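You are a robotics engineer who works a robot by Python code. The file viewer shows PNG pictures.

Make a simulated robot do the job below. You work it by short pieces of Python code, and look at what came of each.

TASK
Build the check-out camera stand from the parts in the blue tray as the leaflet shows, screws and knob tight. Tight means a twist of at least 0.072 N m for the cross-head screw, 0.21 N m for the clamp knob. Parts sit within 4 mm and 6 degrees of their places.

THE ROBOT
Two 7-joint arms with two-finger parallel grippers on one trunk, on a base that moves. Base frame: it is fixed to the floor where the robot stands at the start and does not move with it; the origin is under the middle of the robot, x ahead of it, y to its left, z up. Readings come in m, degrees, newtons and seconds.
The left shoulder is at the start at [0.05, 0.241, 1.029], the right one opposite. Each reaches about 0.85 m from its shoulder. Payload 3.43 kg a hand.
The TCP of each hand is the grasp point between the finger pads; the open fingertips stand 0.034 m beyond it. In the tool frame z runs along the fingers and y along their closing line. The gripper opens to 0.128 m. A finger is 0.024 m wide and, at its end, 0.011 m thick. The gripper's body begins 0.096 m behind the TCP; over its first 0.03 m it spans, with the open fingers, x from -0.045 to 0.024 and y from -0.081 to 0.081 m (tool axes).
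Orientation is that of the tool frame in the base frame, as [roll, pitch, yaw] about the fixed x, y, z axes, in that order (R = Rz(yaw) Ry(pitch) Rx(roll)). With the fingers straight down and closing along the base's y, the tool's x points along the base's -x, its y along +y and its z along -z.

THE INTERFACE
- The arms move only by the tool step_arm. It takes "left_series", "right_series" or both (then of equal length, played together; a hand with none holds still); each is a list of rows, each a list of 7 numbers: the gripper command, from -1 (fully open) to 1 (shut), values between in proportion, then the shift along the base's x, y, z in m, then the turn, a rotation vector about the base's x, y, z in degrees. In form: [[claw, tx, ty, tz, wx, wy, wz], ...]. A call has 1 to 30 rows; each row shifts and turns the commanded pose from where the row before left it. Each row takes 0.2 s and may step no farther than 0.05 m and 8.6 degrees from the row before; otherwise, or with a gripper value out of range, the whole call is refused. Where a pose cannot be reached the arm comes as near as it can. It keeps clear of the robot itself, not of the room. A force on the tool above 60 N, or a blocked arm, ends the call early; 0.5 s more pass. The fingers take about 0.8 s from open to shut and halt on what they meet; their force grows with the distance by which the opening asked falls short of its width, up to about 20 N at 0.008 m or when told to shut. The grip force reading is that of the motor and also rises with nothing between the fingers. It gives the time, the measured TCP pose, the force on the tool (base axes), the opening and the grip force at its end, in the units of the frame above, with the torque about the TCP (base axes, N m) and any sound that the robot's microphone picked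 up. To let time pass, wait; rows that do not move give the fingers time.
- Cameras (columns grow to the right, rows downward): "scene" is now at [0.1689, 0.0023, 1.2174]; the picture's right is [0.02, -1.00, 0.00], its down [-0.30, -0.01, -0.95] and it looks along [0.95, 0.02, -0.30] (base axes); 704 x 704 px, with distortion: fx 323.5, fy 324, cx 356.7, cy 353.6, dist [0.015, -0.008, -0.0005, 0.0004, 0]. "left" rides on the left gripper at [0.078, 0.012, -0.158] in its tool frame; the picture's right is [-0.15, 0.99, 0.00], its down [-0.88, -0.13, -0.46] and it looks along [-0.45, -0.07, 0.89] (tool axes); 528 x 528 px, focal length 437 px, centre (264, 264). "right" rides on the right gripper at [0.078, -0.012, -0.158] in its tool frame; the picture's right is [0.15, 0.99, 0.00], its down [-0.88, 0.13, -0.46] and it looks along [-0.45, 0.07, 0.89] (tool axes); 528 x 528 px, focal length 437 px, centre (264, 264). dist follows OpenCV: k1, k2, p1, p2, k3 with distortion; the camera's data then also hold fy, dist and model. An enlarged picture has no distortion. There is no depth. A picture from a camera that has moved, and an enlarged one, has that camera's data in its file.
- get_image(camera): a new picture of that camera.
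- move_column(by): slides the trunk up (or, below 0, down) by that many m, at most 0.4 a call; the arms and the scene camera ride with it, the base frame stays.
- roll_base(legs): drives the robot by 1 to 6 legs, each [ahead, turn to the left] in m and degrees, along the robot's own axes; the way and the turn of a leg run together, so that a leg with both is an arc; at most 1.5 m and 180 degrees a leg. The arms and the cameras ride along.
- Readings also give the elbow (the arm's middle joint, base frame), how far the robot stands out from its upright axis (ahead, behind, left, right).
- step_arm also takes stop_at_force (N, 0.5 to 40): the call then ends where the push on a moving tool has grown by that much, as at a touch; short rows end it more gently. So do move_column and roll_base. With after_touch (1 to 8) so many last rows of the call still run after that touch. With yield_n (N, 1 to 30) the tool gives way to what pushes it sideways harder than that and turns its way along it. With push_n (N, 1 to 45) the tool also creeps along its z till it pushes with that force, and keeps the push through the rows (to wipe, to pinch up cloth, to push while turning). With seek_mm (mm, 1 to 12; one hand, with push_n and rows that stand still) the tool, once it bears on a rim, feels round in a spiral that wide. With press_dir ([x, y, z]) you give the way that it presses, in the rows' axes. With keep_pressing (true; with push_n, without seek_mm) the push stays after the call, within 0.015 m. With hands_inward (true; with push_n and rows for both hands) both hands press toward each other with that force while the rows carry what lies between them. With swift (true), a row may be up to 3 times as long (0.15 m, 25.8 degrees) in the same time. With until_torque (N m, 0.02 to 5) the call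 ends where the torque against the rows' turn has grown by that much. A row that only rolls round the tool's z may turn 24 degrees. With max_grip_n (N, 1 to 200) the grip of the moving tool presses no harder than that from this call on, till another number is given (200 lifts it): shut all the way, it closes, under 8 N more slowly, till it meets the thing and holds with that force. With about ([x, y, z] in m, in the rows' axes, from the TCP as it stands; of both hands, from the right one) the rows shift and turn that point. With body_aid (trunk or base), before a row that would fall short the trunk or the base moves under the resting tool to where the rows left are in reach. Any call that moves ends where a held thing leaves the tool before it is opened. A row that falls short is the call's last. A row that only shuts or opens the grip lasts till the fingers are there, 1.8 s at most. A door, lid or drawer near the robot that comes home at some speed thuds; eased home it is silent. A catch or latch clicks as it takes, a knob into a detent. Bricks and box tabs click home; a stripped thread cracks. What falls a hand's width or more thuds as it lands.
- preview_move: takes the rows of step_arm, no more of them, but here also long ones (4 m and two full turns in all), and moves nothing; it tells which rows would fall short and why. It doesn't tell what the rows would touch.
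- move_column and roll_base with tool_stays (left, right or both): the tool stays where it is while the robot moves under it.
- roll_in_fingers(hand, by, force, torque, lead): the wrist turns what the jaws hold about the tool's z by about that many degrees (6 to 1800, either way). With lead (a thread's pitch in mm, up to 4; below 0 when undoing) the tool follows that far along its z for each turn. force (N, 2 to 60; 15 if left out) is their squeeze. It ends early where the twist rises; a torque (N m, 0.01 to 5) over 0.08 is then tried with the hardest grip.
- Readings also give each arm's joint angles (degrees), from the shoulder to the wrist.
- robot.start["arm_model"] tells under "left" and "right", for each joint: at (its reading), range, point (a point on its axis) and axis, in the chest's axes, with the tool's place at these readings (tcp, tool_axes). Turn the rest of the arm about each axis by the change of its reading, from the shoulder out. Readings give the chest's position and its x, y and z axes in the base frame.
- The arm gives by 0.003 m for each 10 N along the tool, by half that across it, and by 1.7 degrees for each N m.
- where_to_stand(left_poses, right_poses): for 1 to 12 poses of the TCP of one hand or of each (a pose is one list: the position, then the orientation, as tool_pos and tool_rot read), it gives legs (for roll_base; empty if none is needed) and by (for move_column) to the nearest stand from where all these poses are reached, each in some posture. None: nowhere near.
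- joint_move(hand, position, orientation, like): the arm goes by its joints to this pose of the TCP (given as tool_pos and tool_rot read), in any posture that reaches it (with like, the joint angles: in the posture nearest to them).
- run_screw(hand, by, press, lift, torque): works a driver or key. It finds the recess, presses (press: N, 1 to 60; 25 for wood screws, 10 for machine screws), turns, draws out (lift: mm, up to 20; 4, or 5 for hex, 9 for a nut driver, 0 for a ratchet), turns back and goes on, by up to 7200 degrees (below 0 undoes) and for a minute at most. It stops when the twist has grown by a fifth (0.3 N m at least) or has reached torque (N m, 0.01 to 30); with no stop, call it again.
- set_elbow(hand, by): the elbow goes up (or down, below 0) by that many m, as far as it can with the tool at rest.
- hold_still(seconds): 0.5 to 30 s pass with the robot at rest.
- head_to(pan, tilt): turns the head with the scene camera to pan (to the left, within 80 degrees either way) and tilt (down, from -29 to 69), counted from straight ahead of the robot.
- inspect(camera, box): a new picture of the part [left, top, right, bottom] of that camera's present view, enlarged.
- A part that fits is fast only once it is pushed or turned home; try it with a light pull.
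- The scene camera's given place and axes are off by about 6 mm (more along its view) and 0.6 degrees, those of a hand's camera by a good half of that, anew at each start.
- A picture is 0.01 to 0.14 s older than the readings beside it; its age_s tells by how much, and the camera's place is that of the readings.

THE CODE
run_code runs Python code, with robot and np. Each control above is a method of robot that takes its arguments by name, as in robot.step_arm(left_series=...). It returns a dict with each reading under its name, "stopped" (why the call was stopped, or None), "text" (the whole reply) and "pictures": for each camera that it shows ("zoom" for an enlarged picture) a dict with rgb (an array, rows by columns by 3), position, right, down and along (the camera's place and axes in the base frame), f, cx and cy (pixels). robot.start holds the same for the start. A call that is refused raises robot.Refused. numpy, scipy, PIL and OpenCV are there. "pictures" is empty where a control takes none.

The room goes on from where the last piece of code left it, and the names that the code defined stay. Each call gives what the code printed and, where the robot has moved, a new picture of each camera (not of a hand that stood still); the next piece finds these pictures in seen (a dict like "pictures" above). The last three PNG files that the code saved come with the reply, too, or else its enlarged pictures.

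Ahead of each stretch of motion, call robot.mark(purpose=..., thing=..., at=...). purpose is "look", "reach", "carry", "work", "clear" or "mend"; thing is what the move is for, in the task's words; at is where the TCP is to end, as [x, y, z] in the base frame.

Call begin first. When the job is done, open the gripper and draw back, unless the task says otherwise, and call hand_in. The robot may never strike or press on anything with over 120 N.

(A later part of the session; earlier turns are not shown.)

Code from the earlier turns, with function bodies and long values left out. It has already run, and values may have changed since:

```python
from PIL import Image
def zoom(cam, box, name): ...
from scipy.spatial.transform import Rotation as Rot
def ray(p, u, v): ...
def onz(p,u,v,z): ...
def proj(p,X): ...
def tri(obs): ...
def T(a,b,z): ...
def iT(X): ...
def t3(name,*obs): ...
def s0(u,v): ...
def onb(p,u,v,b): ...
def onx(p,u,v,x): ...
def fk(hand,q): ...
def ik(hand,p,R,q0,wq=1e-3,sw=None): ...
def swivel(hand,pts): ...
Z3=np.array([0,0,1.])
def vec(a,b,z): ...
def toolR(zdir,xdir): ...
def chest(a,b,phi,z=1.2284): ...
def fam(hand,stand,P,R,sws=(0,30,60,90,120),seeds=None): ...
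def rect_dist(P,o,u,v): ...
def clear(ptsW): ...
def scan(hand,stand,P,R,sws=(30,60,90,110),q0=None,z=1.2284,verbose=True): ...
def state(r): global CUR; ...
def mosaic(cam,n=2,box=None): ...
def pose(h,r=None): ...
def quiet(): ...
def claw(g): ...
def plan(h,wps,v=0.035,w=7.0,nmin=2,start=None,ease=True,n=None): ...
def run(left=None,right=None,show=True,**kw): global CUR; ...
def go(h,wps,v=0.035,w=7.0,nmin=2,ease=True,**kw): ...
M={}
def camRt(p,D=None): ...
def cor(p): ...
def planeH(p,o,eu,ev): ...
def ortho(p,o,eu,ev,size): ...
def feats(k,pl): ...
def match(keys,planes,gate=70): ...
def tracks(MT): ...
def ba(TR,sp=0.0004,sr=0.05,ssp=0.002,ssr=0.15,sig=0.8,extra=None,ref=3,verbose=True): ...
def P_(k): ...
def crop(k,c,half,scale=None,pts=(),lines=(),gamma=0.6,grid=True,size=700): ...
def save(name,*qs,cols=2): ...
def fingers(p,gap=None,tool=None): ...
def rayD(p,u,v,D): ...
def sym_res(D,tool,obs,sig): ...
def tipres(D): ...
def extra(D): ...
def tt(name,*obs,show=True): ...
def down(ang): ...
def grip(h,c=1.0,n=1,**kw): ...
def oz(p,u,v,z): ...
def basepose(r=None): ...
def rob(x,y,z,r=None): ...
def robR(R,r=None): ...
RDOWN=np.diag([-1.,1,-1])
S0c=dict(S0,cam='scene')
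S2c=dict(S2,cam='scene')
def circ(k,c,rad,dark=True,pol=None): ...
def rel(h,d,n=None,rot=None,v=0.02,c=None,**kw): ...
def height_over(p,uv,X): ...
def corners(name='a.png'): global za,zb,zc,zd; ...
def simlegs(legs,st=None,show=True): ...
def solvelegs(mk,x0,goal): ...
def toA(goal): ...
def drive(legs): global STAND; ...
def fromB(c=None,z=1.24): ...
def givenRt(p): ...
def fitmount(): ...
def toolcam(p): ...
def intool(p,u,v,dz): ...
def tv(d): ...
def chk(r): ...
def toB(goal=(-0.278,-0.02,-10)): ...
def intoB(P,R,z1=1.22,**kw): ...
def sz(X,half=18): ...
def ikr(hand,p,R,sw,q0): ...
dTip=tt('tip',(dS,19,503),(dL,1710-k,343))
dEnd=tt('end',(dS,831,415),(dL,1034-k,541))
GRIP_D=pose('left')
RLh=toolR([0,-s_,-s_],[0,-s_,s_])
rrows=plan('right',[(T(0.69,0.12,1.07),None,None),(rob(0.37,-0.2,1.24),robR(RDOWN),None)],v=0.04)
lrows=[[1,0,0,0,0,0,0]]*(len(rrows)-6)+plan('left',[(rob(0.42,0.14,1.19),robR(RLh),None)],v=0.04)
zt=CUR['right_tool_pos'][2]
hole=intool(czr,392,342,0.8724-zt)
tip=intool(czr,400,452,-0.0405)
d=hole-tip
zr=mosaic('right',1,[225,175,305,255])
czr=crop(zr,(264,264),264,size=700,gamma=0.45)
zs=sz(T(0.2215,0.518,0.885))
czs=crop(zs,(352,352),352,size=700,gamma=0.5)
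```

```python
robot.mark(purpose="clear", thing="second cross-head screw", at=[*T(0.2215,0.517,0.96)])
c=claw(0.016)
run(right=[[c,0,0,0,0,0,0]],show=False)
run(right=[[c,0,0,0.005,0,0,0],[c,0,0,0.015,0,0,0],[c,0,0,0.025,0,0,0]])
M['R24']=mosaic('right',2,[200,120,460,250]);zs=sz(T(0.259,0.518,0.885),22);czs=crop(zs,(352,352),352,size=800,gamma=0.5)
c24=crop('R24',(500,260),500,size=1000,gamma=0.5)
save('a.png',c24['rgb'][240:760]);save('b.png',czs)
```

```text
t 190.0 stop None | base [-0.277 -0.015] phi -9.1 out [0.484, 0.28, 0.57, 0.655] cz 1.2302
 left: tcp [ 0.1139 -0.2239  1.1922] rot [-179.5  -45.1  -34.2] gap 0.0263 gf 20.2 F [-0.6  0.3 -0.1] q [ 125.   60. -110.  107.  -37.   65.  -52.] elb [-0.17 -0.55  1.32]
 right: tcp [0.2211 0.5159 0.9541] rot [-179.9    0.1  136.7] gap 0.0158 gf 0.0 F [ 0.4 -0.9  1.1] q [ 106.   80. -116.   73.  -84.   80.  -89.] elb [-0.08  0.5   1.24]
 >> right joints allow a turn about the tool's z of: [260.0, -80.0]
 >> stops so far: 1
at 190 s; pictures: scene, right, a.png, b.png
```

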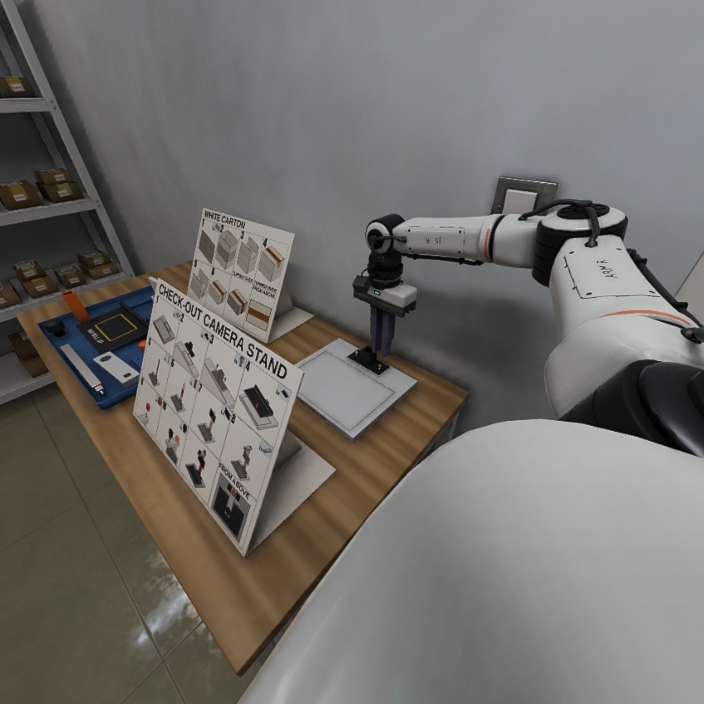

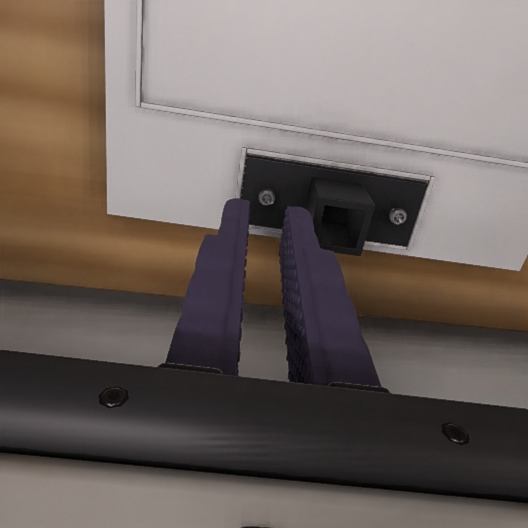

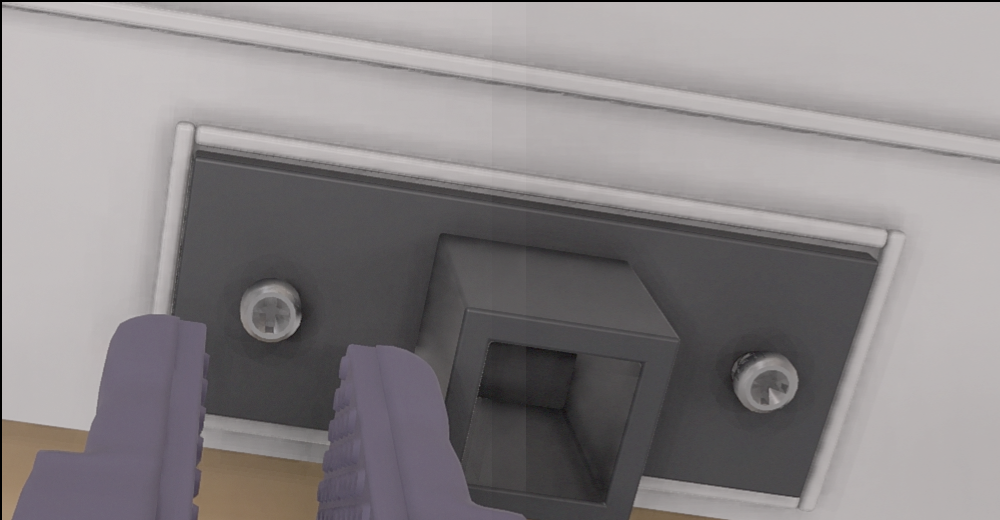

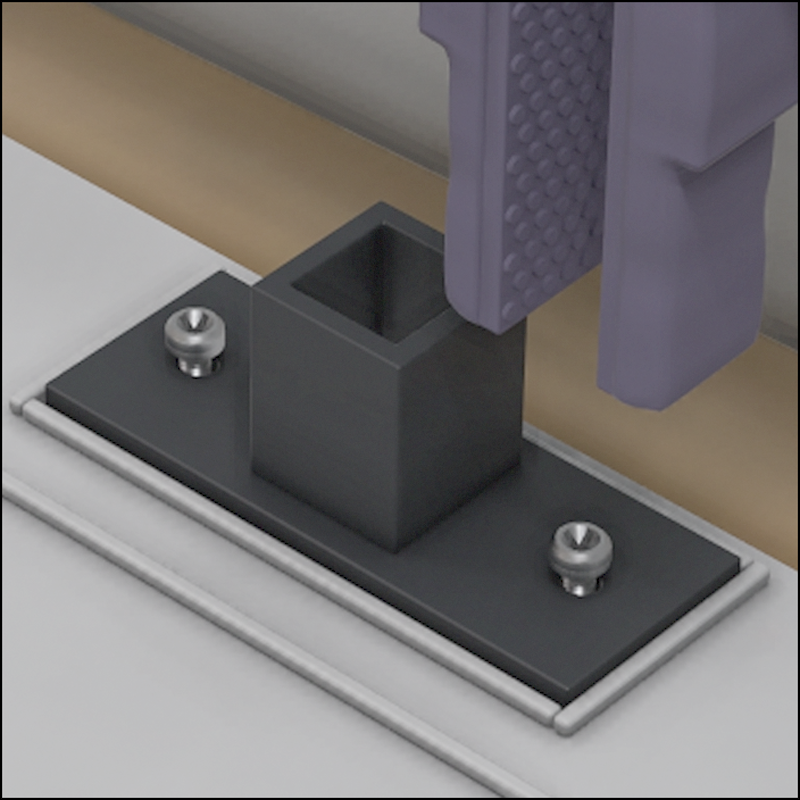

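```python
SCn=tt('near',(c24,269,316+240),(czs,583,534));SCf=tt('far',(c24,769,387+240),(czs,197,319))
pL,RL=pose('left')
tipL=GRIP_D[1].T@(dTip-GRIP_D[0]);endL=GRIP_D[1].T@(dEnd-GRIP_D[0]);print(tipL,endL)
tipL[1]=0;endL[1]=0
axw=RL@(tipL-endL);axw/=np.linalg.norm(axw);Ew=pL+RL@endL
RRg=toolR(axw,-np.array(CUR['chest axes'][0]));PRg=Ew+axw*0.028
robot.mark(purpose="reach", thing="screwdriver handle", at=[*PRg])
rows=plan('right',[(T(0.225,0.47,1.12),down(-5),claw(0.04)),(T(0.20,0.33,1.22),down(-45),claw(0.058)),(rob(0.40,-0.17,1.30),toolR(axw*0.5-Z3*0.5,-np.array(CUR['chest axes'][0])),None),(PRg-axw*0.11,RRg,None),(PRg-axw*0.07,RRg,None)],v=0.04,w=8)
print(len(rows),robot.preview_move(right_series=rows[:29]+[[0,*(axw*0.07),0,0,0]])['text'])
chk(run(right=rows))
M['L25']=mosaic('left',2,[0,0,528,352]);M['R25']=mosaic('right',2,[0,0,528,352])
axline=[Ew,Ew+axw*0.2048]
save('a.png',crop('L25',(500,350),500,size=800,lines=[axline]+fingers(M['R25'])),crop('R25',(500,350),500,size=800,lines=[axline,[pose('right')[0],pose('right')[0]+pose('right')[1][:,2]*0.25]]))
```

```text
near           [0.2211 0.5147 0.8836] [0.86 0.86]
far            [0.2957 0.515  0.8836] [1.34 1.34]
[-0.1176  0.0013  0.0227] [0.0872 0.0016 0.024 ]
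24 every row is in reach
t 195.3 stop None | base [-0.277 -0.015] phi -9.1 out [0.484, 0.28, 0.57, 0.457] cz 1.2307
 left: tcp [ 0.1138 -0.2239  1.1924] rot [-179.5  -45.1  -34.2] gap 0.0263 gf 20.1 F [-0.   0.4 -1.6] q [ 125.   60. -110.  107.  -37.   65.  -52.] elb [-0.17 -0.55  1.32]
 right: tcp [ 0.1313 -0.1153  1.2659] rot [ 134.7   -0.1 -124.5] gap 0.0584 gf 0.1 F [ 0.9 -0.4  0.4] q [ 116.   34.  -87.   97.  -48.   62. -114.] elb [0.07 0.33 1.35]
 >> right joints allow a turn about the tool's z of: [340.0, -60.0]
 >> stops so far: 1
at 195 s; pictures: scene, right, a.png
```

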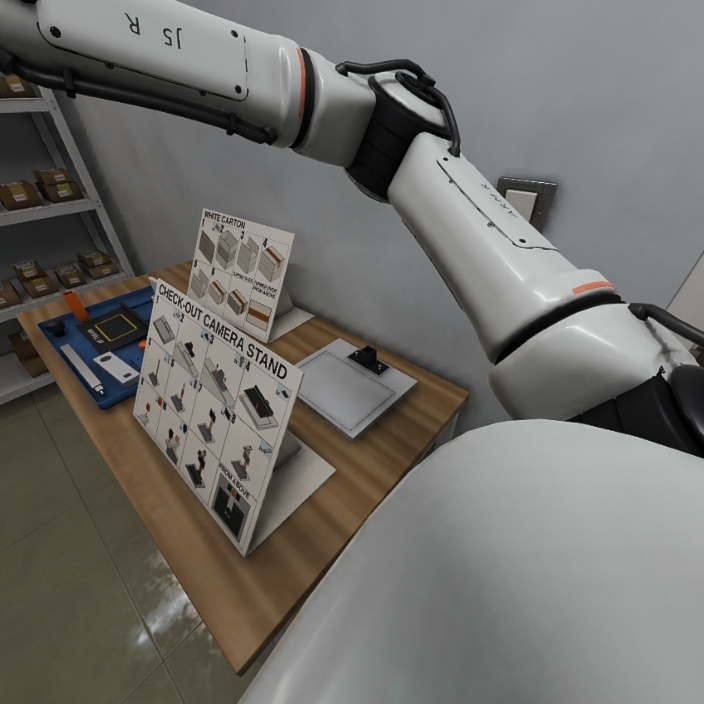

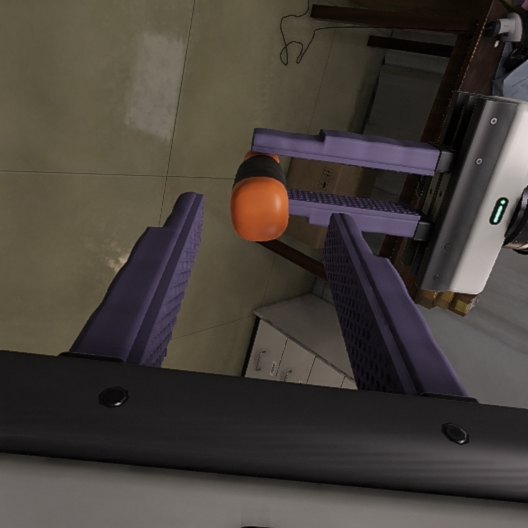

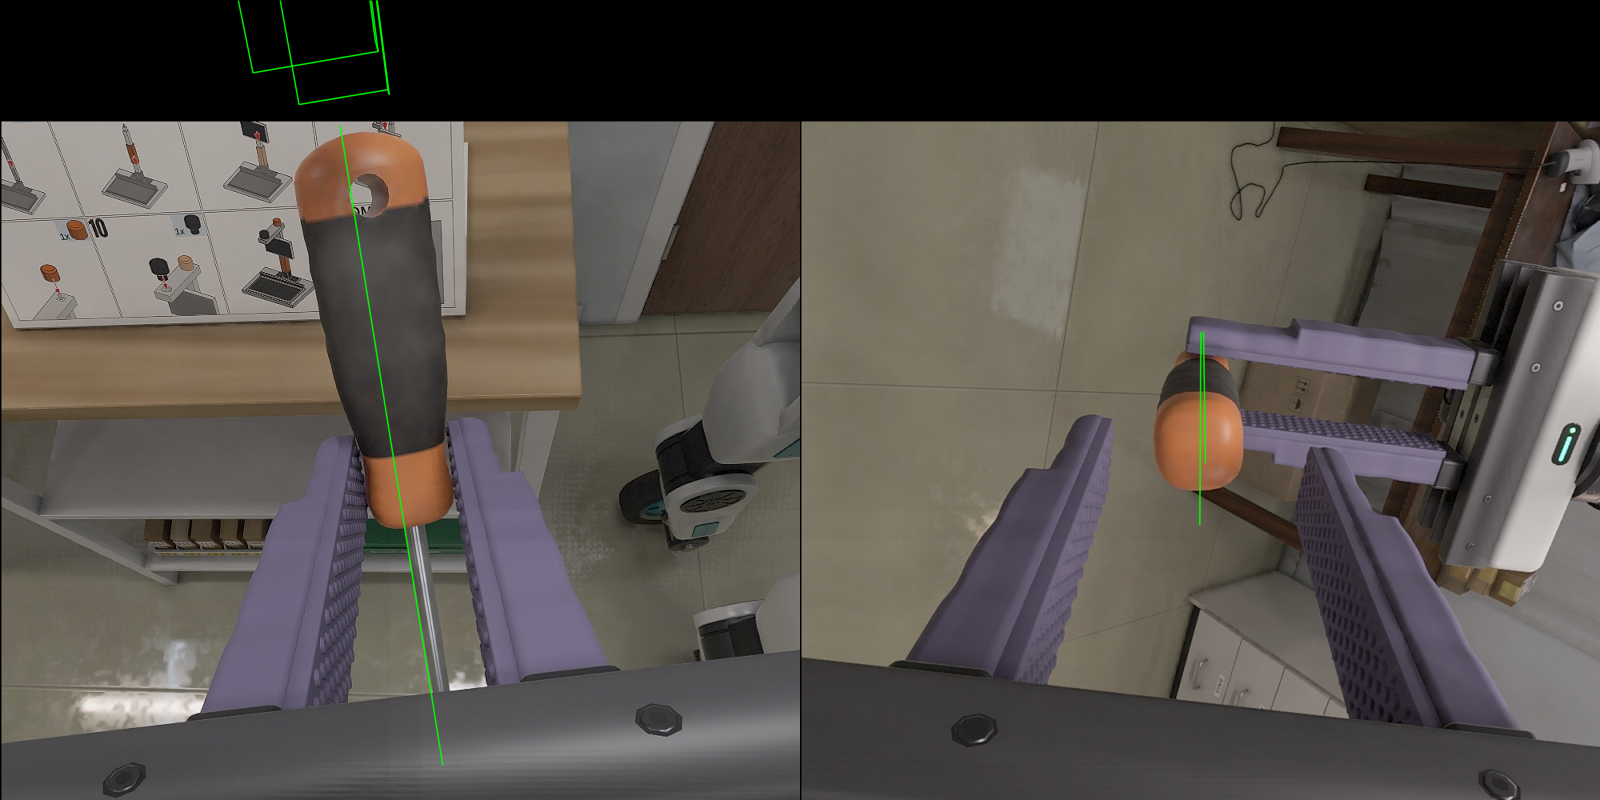

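```python
pR,RR=pose('right')
chk(go('right',[(PRg-RR[:,1]*0.001,RRg,claw(0.05))],v=0.025))
M['L26']=mosaic('left',2,[0,0,528,352]);M['R26']=mosaic('right',2,[0,0,528,352])
save('a.png',crop('L26',(480,330),330,size=800),crop('R26',(490,420),330,size=800))
```

```text
t 197.2 stop None | base [-0.277 -0.015] phi -9.1 out [0.484, 0.28, 0.57, 0.422] cz 1.2299
 left: tcp [ 0.1138 -0.2239  1.1923] rot [-179.5  -45.1  -34.2] gap 0.0263 gf 19.8 F [-1.1  0.1 -0.5] q [ 125.   60. -110.  107.  -37.   65.  -52.] elb [-0.17 -0.55  1.32]
 right: tcp [ 0.121  -0.1648  1.2171] rot [ 134.6    0.3 -124. ] gap 0.0501 gf 0.1 F [0.1 0.9 0.1] q [ 113.   27.  -91.   99.  -53.   53. -112.] elb [0.09 0.3  1.34]
 >> right joints allow a turn about the tool's z of: [340.0, -70.0]
 >> stops so far: 1
at 197 s; pictures: scene, right, a.png
```

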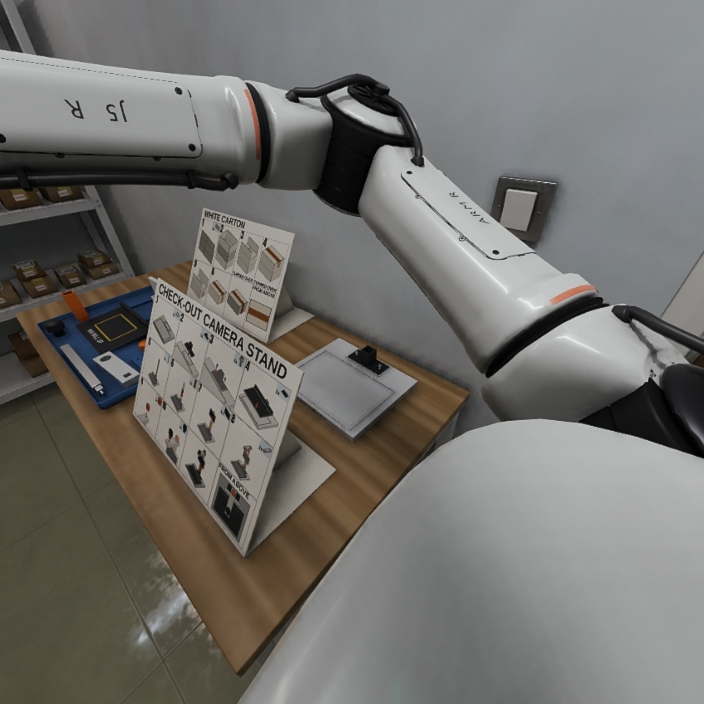

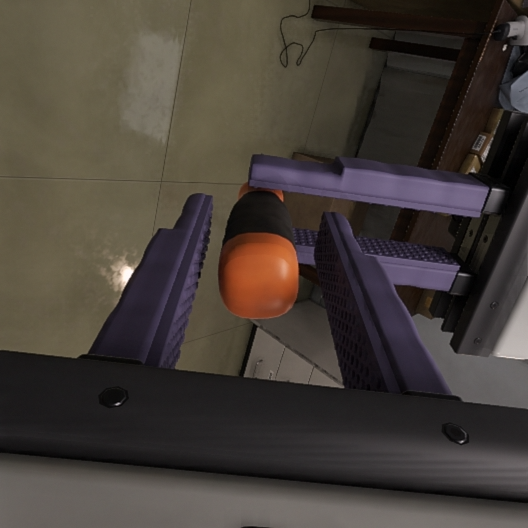

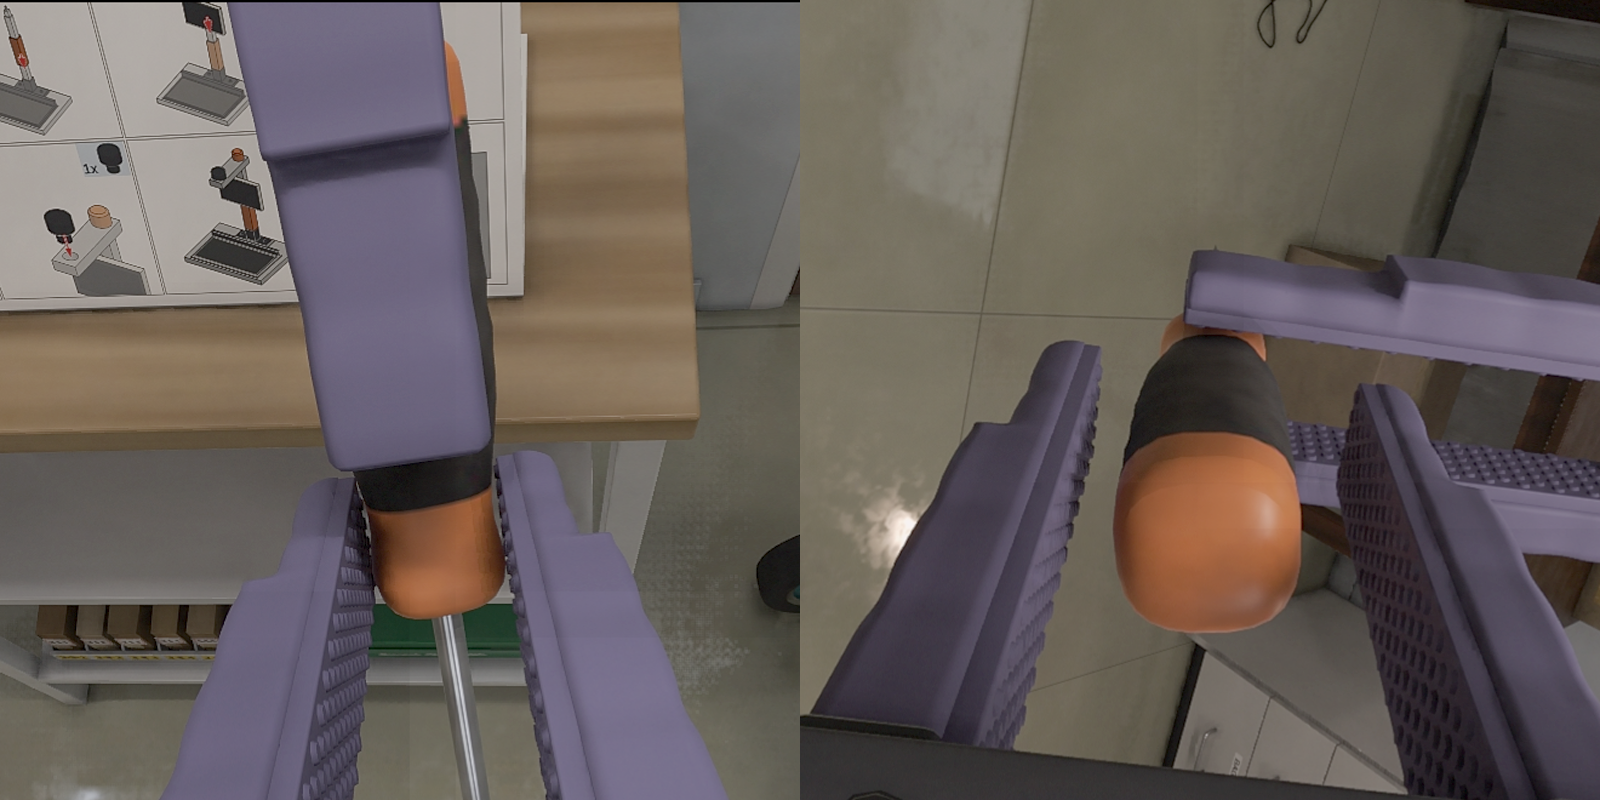

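```python
def intoolz(p,u,v,z):
    t,R=toolcam(p);o,d=ray(cor(p),u,v);o=R.T@(o-t);d=R.T@d;return o+d*(z-o[2])/d[2]
cl=crop('L26',(480,330),330,size=800);cr=crop('R26',(490,420),330,size=800)
for uv in[(328,455),(491,435),(273,172),(451,145)]: print('finger',intoolz(cl,*uv,-0.012))
c25=crop('L25',(500,350),500,size=800)
for uv in[(366,480),(452,480),(317,300),(443,300),(296,190),(427,190),(438,690)]: print('handle',intoolz(c25,*uv,0.0235))
for uv,z in[((315,545),-0.014),((501,545),-0.014),((416,247),0.176),((363,350),0.068),((466,350),0.068)]: print('right',intoolz(cr,*uv,z))
quiet()
```

```text
finger [ 0.0305 -0.0112 -0.012 ]
finger [ 0.03    0.0129 -0.012 ]
finger [ 0.0693 -0.0111 -0.012 ]
finger [ 0.0692  0.0124 -0.012 ]
handle [ 0.0003 -0.0113  0.0235]
handle [-0.0033  0.0135  0.0235]
handle [ 0.0517 -0.0153  0.0235]
handle [0.047  0.0168 0.0235]
handle [ 0.0772 -0.0151  0.0235]
handle [0.0727 0.016  0.0235]
handle [-0.081  -0.0001  0.0235]
right [-0.0051 -0.0171 -0.014 ]
right [-0.0007  0.0126 -0.014 ]
right [ 0.0011 -0.0014  0.176 ]
right [ 0.0007 -0.0138  0.068 ]
right [0.0042 0.0097 0.068 ]
at 197 s; pictures: q.png
```

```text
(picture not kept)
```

```python
pR,RR=pose('right')
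run(right=[[claw(0.042),*(-RR[:,1]*0.002),0,0,0],[1,0,0,0,0,0,0]])
HO=dict(L=pose('left'),R=pose('right'))
if 0.026<CUR['right_finger_gap']<0.037 and CUR['right_grasp_force']>15:
    robot.mark(purpose="clear", thing="screwdriver (left hand lets go)", at=[*(HO['L'][0]-HO['L'][1][:,2]*0.07)])
    run(left=[[claw(0.05),0,0,0,0,0,0]],show=False)
    pL,RL=pose('left');chk(go('left',[(pL-RL[:,2]*0.065,None,None)],v=0.03))
    M['L27']=mosaic('left',3,[0,0,528,400]);M['R27']=mosaic('right',3,[100,50,430,350])
    save('a.png',crop('L27',(700,560),560,size=800),crop('R27',(800,650),650,size=800))
```

```text
t 197.8 stop None | base [-0.277 -0.015] phi -9.1 out [0.484, 0.28, 0.57, 0.423] cz 1.2299
 left: tcp [ 0.114  -0.2243  1.1924] rot [-179.5  -45.1  -34.1] gap 0.0263 gf 19.9 F [ 0.1 -1.8 -0.8] q [ 125.   60. -110.  107.  -37.   65.  -52.] elb [-0.17 -0.54  1.32]
 right: tcp [ 0.1224 -0.1633  1.2158] rot [ 134.7    0.2 -123.9] gap 0.0289 gf 20.1 F [0.2 1.2 0.1] q [ 113.   27.  -91.   99.  -53.   54. -112.] elb [0.09 0.29 1.34]
 >> right joints allow a turn about the tool's z of: [340.0, -70.0]
 >> stops so far: 1
t 200.3 stop None | base [-0.277 -0.015] phi -9.1 out [0.484, 0.28, 0.577, 0.422] cz 1.2299
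 left: tcp [ 0.1063 -0.2699  1.2363] rot [-179.5  -45.1  -34.1] gap 0.0495 gf 0.1 F [-0.6  0.4 -0.5] q [ 129.   64. -107.  100.  -35.   77.  -53.] elb [-0.19 -0.55  1.33]
 right: tcp [ 0.1224 -0.1636  1.2156] rot [ 134.8    0.2 -123.9] gap 0.0289 gf 20.3 F [ 1.  -0.4  0.5] q [ 113.   27.  -91.   99.  -53.   54. -112.] elb [0.09 0.29 1.34]
 >> left joints allow a turn about the tool's z of: [120.0, -240.0]
 >> stops so far: 1
at 200 s; pictures: scene, right, left, a.png
```

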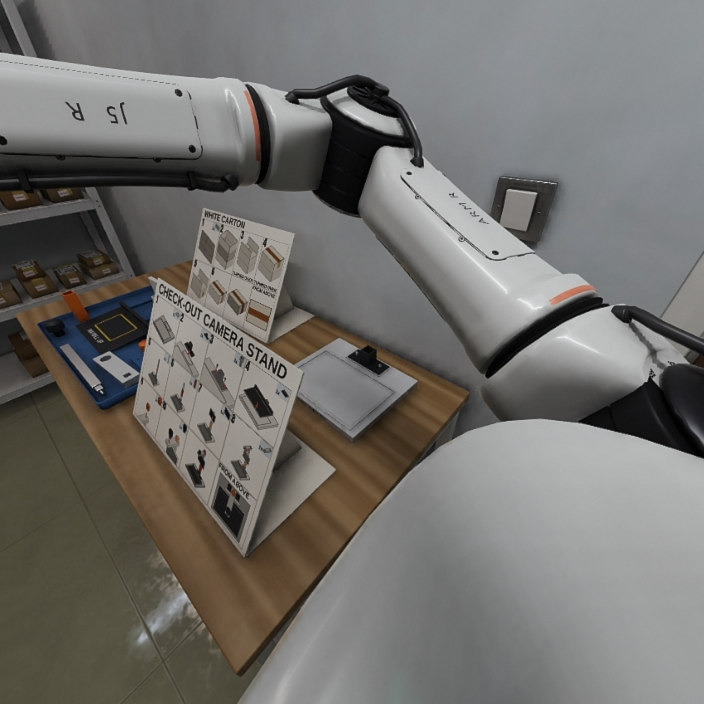

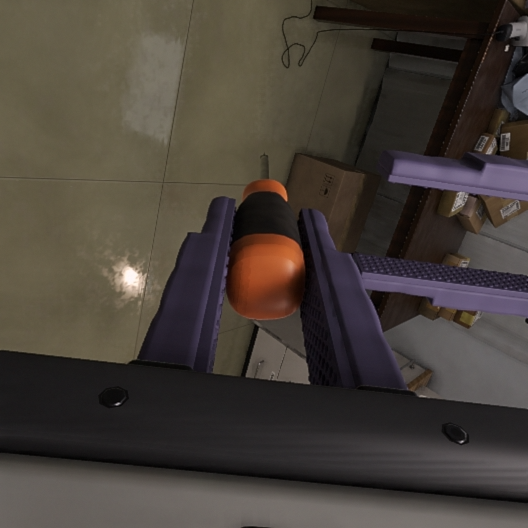

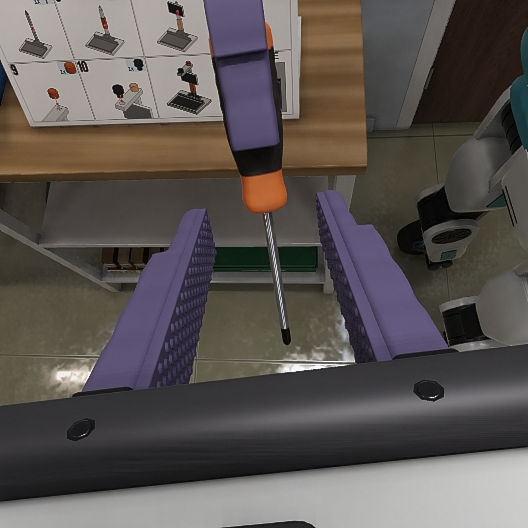

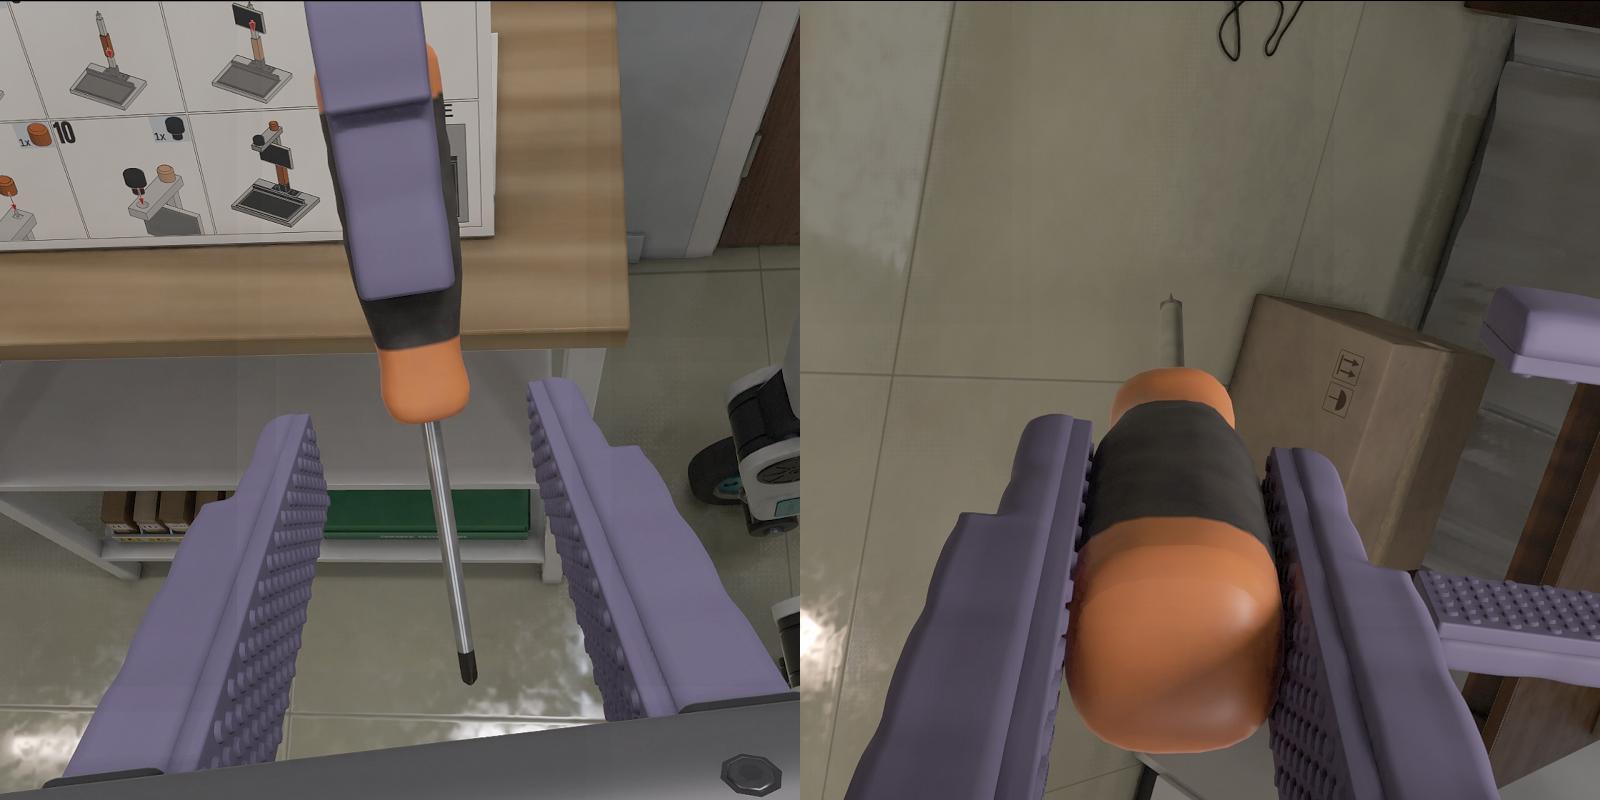

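```python
c27l=crop('L27',(700,560),560,size=800);c27r=crop('R27',(800,650),650,size=800)
X=tt('tip',(c27l,470,686),(c27r,371,294));t,R=toolcam(M['R27']);TIP=R.T@(X-t);print('tip in tool',TIP, intoolz(c27r,371,294,0.176))
Snow=dict(robot.get_image(camera='scene')['pictures']['scene'],cam='scene')
def up(p,c,half,size=450):
    x0,y0=int(c[0]-half),int(c[1]-half);im=p['rgb'][y0:y0+2*half,x0:x0+2*half]
    return np.array(Image.fromarray(im).resize((size,size),Image.BICUBIC)),(x0,y0,2*half/size)
u0=up(S0c,(511,242),30);u2=up(S2c,(672,106),35);u3=up(Snow,(520,208),45)
print(u0[1],u2[1],u3[1])
zsw=mosaic('scene',1,[475,163,565,253])
save('a.png',u0[0],u2[0],crop(zsw,(352,352),352,size=450,gamma=1),cols=3)
cS4=crop('S4',toolcam(M['R4'])[0]+toolcam(M['R4'])[1]@np.array([0.078,-0.012,-0.17]),200,size=500,pts=[cor(M['R4'])['position']])
cS20=crop('S20',toolcam(M['L20'])[0]+toolcam(M['L20'])[1]@np.array([0.06,0.012,-0.17]),400,size=700,pts=[cor(M['L20'])['position']])
save('b.png',cS4,cS20)
```

```text
tip            [ 0.1016 -0.2868  1.0917] [0.79 0.79]
tip in tool [0.0007 0.0001 0.1759] [0.0015 0.0002 0.176 ]
(481, 212, 0.13333333333333333) (637, 71, 0.15555555555555556) (475, 163, 0.2)
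at 200 s; pictures: a.png, b.png
```

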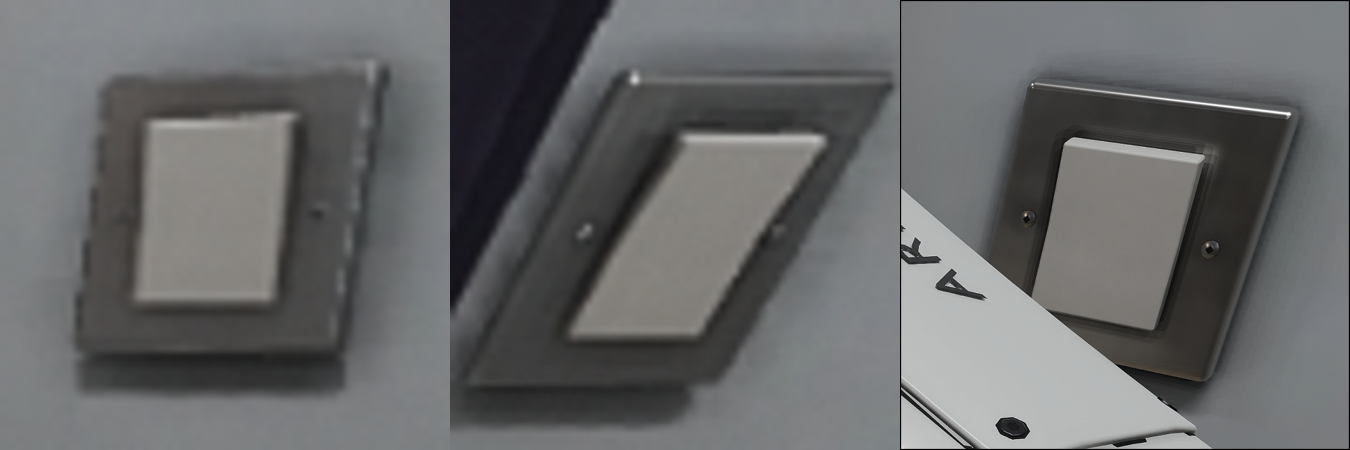

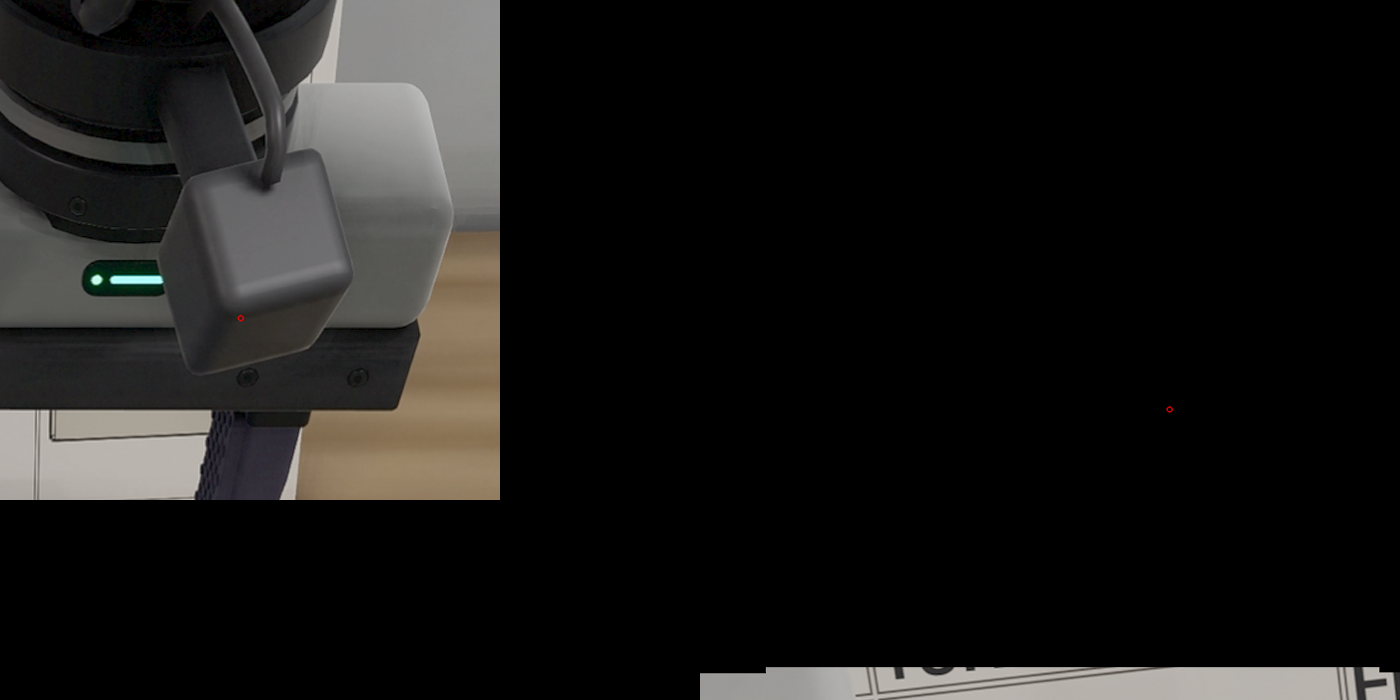

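```python
zc_=crop(zsw,(352,352),352,size=450)
def U(u,x,y): return (u[1][0]+x*u[1][2],u[1][1]+y*u[1][2])
tt('screw left',(S0c,*U(u0,122,217)),(S2c,*U(u2,585-450,232)),(zc_,1028-900,217))
tt('screw right',(S0c,*U(u0,316,212)),(S2c,*U(u2,778-450,232)),(zc_,1210-900,248))
tt('rocker TL',(S0c,*U(u0,148,124)),(S2c,*U(u2,680-450,142)),(zc_,1065-900,148))
tt('rocker BR',(S0c,*U(u0,275,300)),(S2c,*U(u2,699-450,336)),(zc_,1155-900,330))
tt('plate TR',(S0c,*U(u0,375,66)),(S2c,*U(u2,890-450,78)),(zc_,1290-900,115))
# camera housing: assume a box behind the lens
p=M['R4'];Rc,tc=camRt(p);t,R=toolcam(p)
for w,dp in[(0.014,0.03),(0.015,0.028)]:
    cs_=[tc+Rc@np.array([sx*w,sy*w,-d]) for d in(0.001,dp) for sx,sy in[(-1,-1),(1,-1),(1,1),(-1,1)]]
    print([round(float(np.linalg.norm((R.T@(c-t))[:2])),3) for c in cs_])
save('a.png',crop('S4',t+R@np.array([0.078,-0.012,-0.17]),200,size=500,pts=cs_))
```

```text
screw left     [0.0703 0.6118 1.2423] [0.16 0.33 0.18]
screw right    [0.008  0.6097 1.2427] [0.72 0.57 0.32]
rocker TL      [0.0609 0.602  1.2684] [1.7  0.69 1.36]
rocker BR      [0.0164 0.6079 1.215 ] [0.85 0.69 0.18]
plate TR       [-0.0022  0.6113  1.2837] [0.36 0.2  0.5 ]
[0.093, 0.092, 0.068, 0.068, 0.106, 0.106, 0.081, 0.081]
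[0.094, 0.093, 0.067, 0.068, 0.106, 0.106, 0.079, 0.08]
at 200 s; pictures: a.png
```

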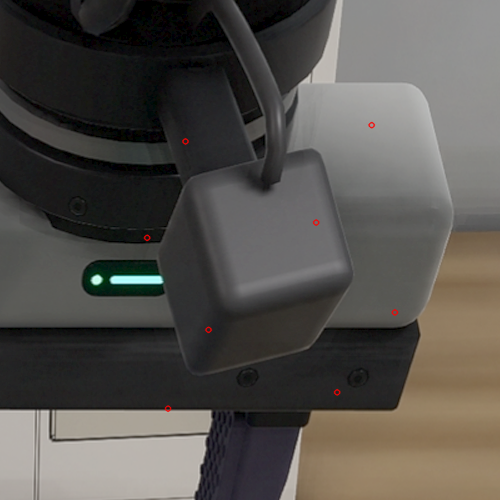

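```python
WALL=0.613
TIP=np.array([0.001,0.0002,0.176])
def tilt(R,deg,axis): return Rot.from_rotvec(np.radians(deg)*np.array(axis)).as_matrix()@R
pR,RR=pose('right');Rv=down(-90);Rs=down(-72)
def mix(Ra,Rb,u): return (Rot.from_rotvec(Rot.from_matrix(Rb@Ra.T).as_rotvec()*u)).as_matrix()@Ra
Pn=T(0.2213,0.516,0.880+0.012)-Rs@TIP
wps=[(pR-RR[:,2]*0.05+RR[:,1]*0.0,None,None),(T(0.14,-0.04,1.31),mix(RR,Rv,0.35),None),(T(0.17,0.16,1.345),mix(RR,Rv,0.85),None),(T(0.20,0.32,1.325),Rv,None),(T(0.22,0.48,1.16),Rs,None),(Pn+[0,0,0.03],Rs,None),(Pn,Rs,None)]
def trace(h,rows,TIPv=None,sw=None,verbose=True):
    p,R=pose(h);q=np.array(CUR[h+'_joint angles'],float);c=np.array(CUR['chest position']);Rc=np.array(CUR['chest axes']).T
    sw=sw or swivel(h,fk(h,q)[2])
    for i,r in enumerate(rows):
        p=p+r[1:4];R=Rot.from_rotvec(np.radians(r[4:7])).as_matrix()@R
        q,ep,er,pts=ik(h,Rc.T@(p-c),Rc.T@R,q,sw=sw)
        if verbose and (i%3==2 or i==len(rows)-1): print(i,iT(p).round(2),q.round(0),'err %.0f %.0f'%(ep*1000,er),'elb',iT(c+Rc@pts[3]).round(2),'clr',clear(c+pts@Rc.T).round(3),'tip',iT(p+R@TIPv).round(2) if TIPv is not None else '')
rows=plan('right',wps,v=0.04,w=8);print(len(rows));trace('right',rows,TIP)
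print(robot.preview_move(right_series=rows[:30])['text'])
```

```text
24
2 [ 0.13 -0.09  1.28] [ 123.   33.  -91.   94.  -44.   69. -115.] err 0 0 elb [0.06 0.33 1.38] clr [0.181 0.556 0.221] tip [ 0.12 -0.2   1.14]
5 [0.15 0.01 1.32] [ 134.   36.  -95.   85.  -43.   92. -118.] err 0 0 elb [0.02 0.34 1.41] clr [0.204 0.591 0.205] tip [ 0.14 -0.06  1.16]
8 [0.16 0.12 1.34] [ 142.   39. -104.   79.  -46.  108. -127.] err 0 0 elb [-0.01  0.37  1.43] clr [0.216 0.616 0.183] tip [0.16 0.09 1.17]
11 [0.18 0.23 1.34] [ 149.   45. -117.   75.  -52.  115. -142.] err 0 0 elb [-0.03  0.39  1.43] clr [0.223 0.613 0.153] tip [0.18 0.22 1.16]
14 [0.2  0.34 1.31] [ 154.   51. -131.   72.  -60.  114. -156.] err 0 0 elb [-0.05  0.42  1.41] clr [0.225 0.56  0.124] tip [0.2  0.34 1.13]
17 [0.21 0.42 1.22] [ 157.   61. -144.   75.  -66.  105. -157.] err 0 0 elb [-0.07  0.46  1.37] clr [0.225 0.47  0.087] tip [0.21 0.42 1.05]
20 [0.22 0.49 1.14] [ 151.   70. -147.   71.  -74.   98. -160.] err 0 0 elb [-0.08  0.48  1.33] clr [0.222 0.391 0.065] tip [0.22 0.49 0.96]
23 [0.22 0.52 1.07] [ 143.   75. -145.   71.  -78.   91. -163.] err 0 0 elb [-0.08  0.49  1.29] clr [0.218 0.347 0.047] tip [0.22 0.52 0.89]
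every row is in reach
at 200 s; pictures: scene
```

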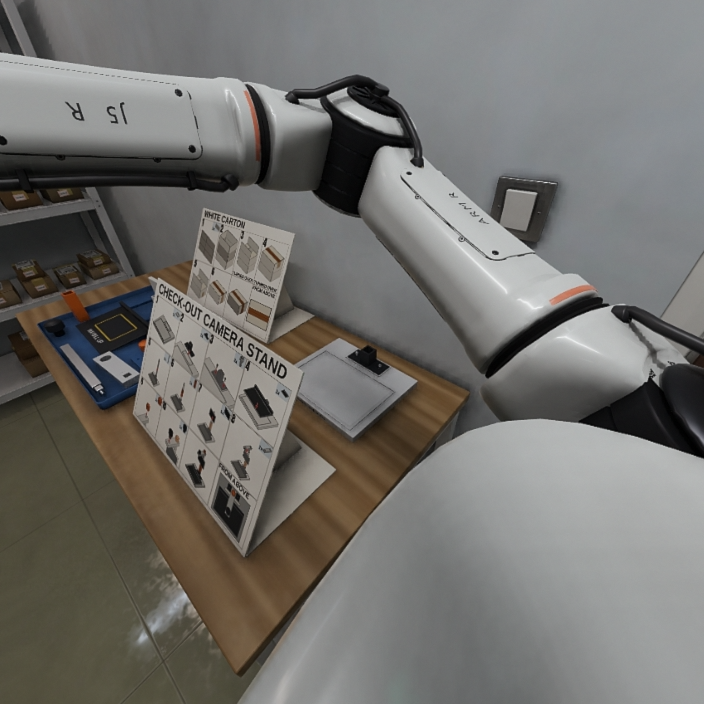

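```python
robot.mark(purpose="carry", thing="screwdriver to the near screw", at=[*Pn])
chk(run(right=rows))
zr=mosaic('right',1,[234,122,294,182]);czr=crop(zr,(264,264),264,size=750,gamma=0.5)
zs=sz(T(0.2213,0.516,0.89),12);czs=crop(zs,(352,352),352,size=750,gamma=0.5)
save('a.png',czr,czs)
```

```text
t 205.7 stop None | base [-0.277 -0.015] phi -9.1 out [0.484, 0.28, 0.577, 0.676] cz 1.2318
 left: tcp [ 0.1065 -0.2694  1.236 ] rot [-179.5  -45.1  -34.1] gap 0.0495 gf 0.1 F [0.1 0.2 0. ] q [ 128.   64. -107.  100.  -35.   76.  -54.] elb [-0.19 -0.55  1.32]
 right: tcp [0.2219 0.5164 1.0674] rot [ 179.6   -0.1 -151. ] gap 0.0289 gf 20.2 F [-0.8 -0.1 -1. ] q [ 128.   78. -123.   71.  -84.   96. -162.] elb [-0.07  0.5   1.27]
 >> right joints allow a turn about the tool's z of: [330.0, -10.0]
 >> stops so far: 1
at 206 s; pictures: scene, right, a.png
```

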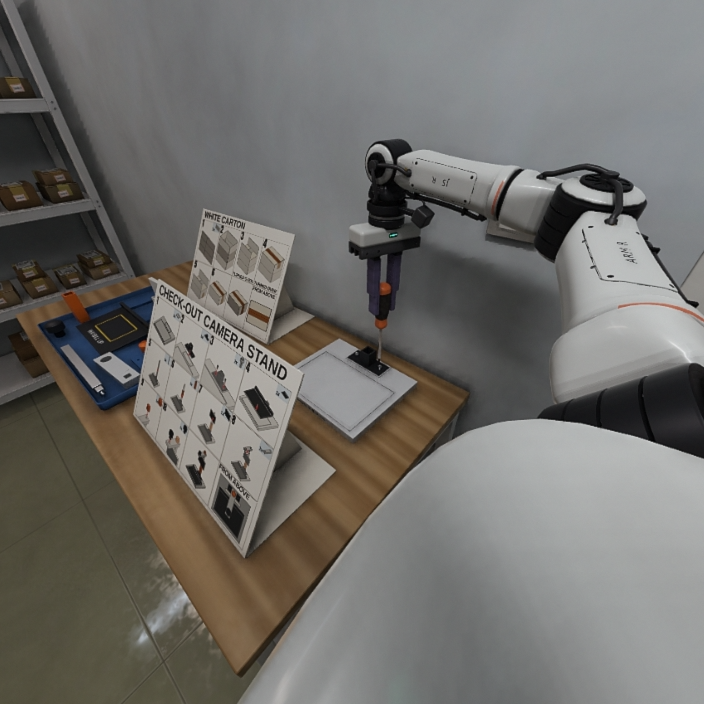

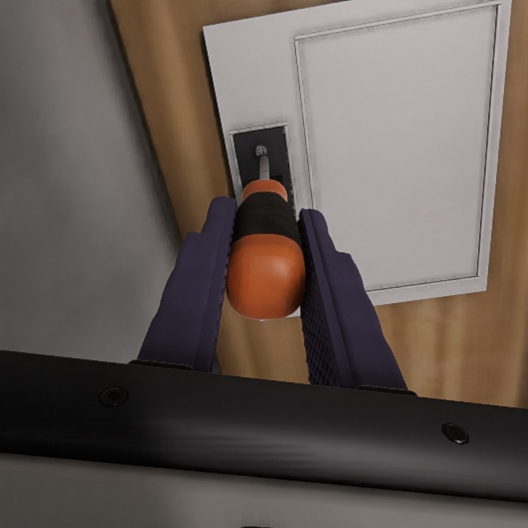

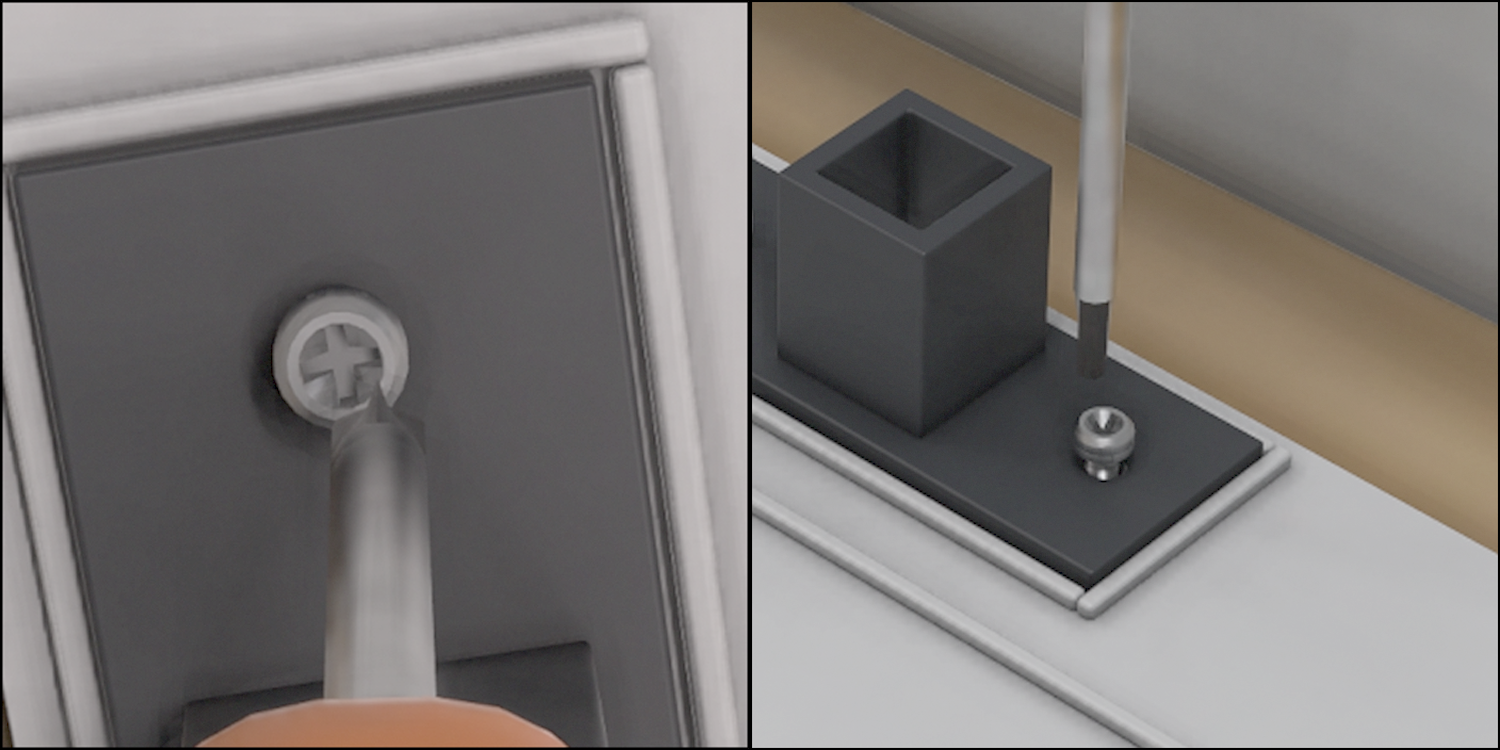

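```python
H=tt('head',(czr,340,366),(czs,355,420));E=tt('shaft end',(czr,378,470),(czs,344,296));E2=tt('tip',(czr,378,410),(czs,341,378))
print(tv(H-E),tv(H-E2))
zt=CUR['right_tool_pos'][2]
print(tv(intool(czr,340,366,0.8805-zt)),tv(intool(czr,378,470,-0.161)))
quiet()
```

```text
head           [0.2227 0.5163 0.8808] [0.83 0.83]
shaft end      [0.2242 0.5142 0.9043] [0.82 0.82]
tip            [0.224  0.5141 0.8894] [0.79 0.79]
[-0.0015  0.0021 -0.0236] [-0.0012  0.0023 -0.0086]
[-0.0004  0.0014 -0.1869] [ 0.0005 -0.0008 -0.161 ]
at 206 s; pictures: q.png
```

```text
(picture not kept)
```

```python
robot.mark(purpose="work", thing="near cross-head screw", at=[*(Pn-[0,0,0.018])])
run(right=[[1,*vec(-0.0011,0.0021,-0.002),0,0,0],[1,0,0,-0.001,0,0,0]],show=False)
zr=mosaic('right',1,[234,122,294,182]);czr=crop(zr,(264,264),264,size=500,gamma=0.5)
q0_=CUR['right_joint angles'];print(q0_,CUR['t'])
r=state(robot.run_screw(hand='right',by=220,press=10,lift=4,torque=0.11))
zr2=mosaic('right',1,[234,122,294,182]);zs=sz(T(0.2213,0.516,0.89),12)
save('a.png',czr,crop(zr2,(264,264),264,size=500,gamma=0.5),crop(zs,(352,352),352,size=500,gamma=0.5),cols=3)
```

```text
[127.2, 78.4, -123.1, 70.7, -84.2, 95.7, -162.4] 206.2
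t 230.2 stop the twist has grown | base [-0.277 -0.015] phi -9.1 out [0.484, 0.28, 0.575, 0.711] cz 1.2316
 left: tcp [ 0.1055 -0.2706  1.2478] rot [-179.6  -44.9  -34.2] gap 0.0495 gf 0.0 F [-1.2  0.7  0.1] q [ 129.   63. -106.   99.  -34.   78.  -53.] elb [-0.19 -0.55  1.33]
 right: tcp [0.2208 0.5195 1.0554] rot [-179.4    0.2  -32.6] gap 0.0289 gf 20.1 F [-1.5 -3.  -1.3] q [ 112.   81. -105.   72.  -88.   97.   80.] elb [-0.08  0.5   1.25]
 >> stops so far: 1
 >> turned: 193.0
 >> stopped: the twist has grown
at 230 s; pictures: scene, right, left, a.png
```

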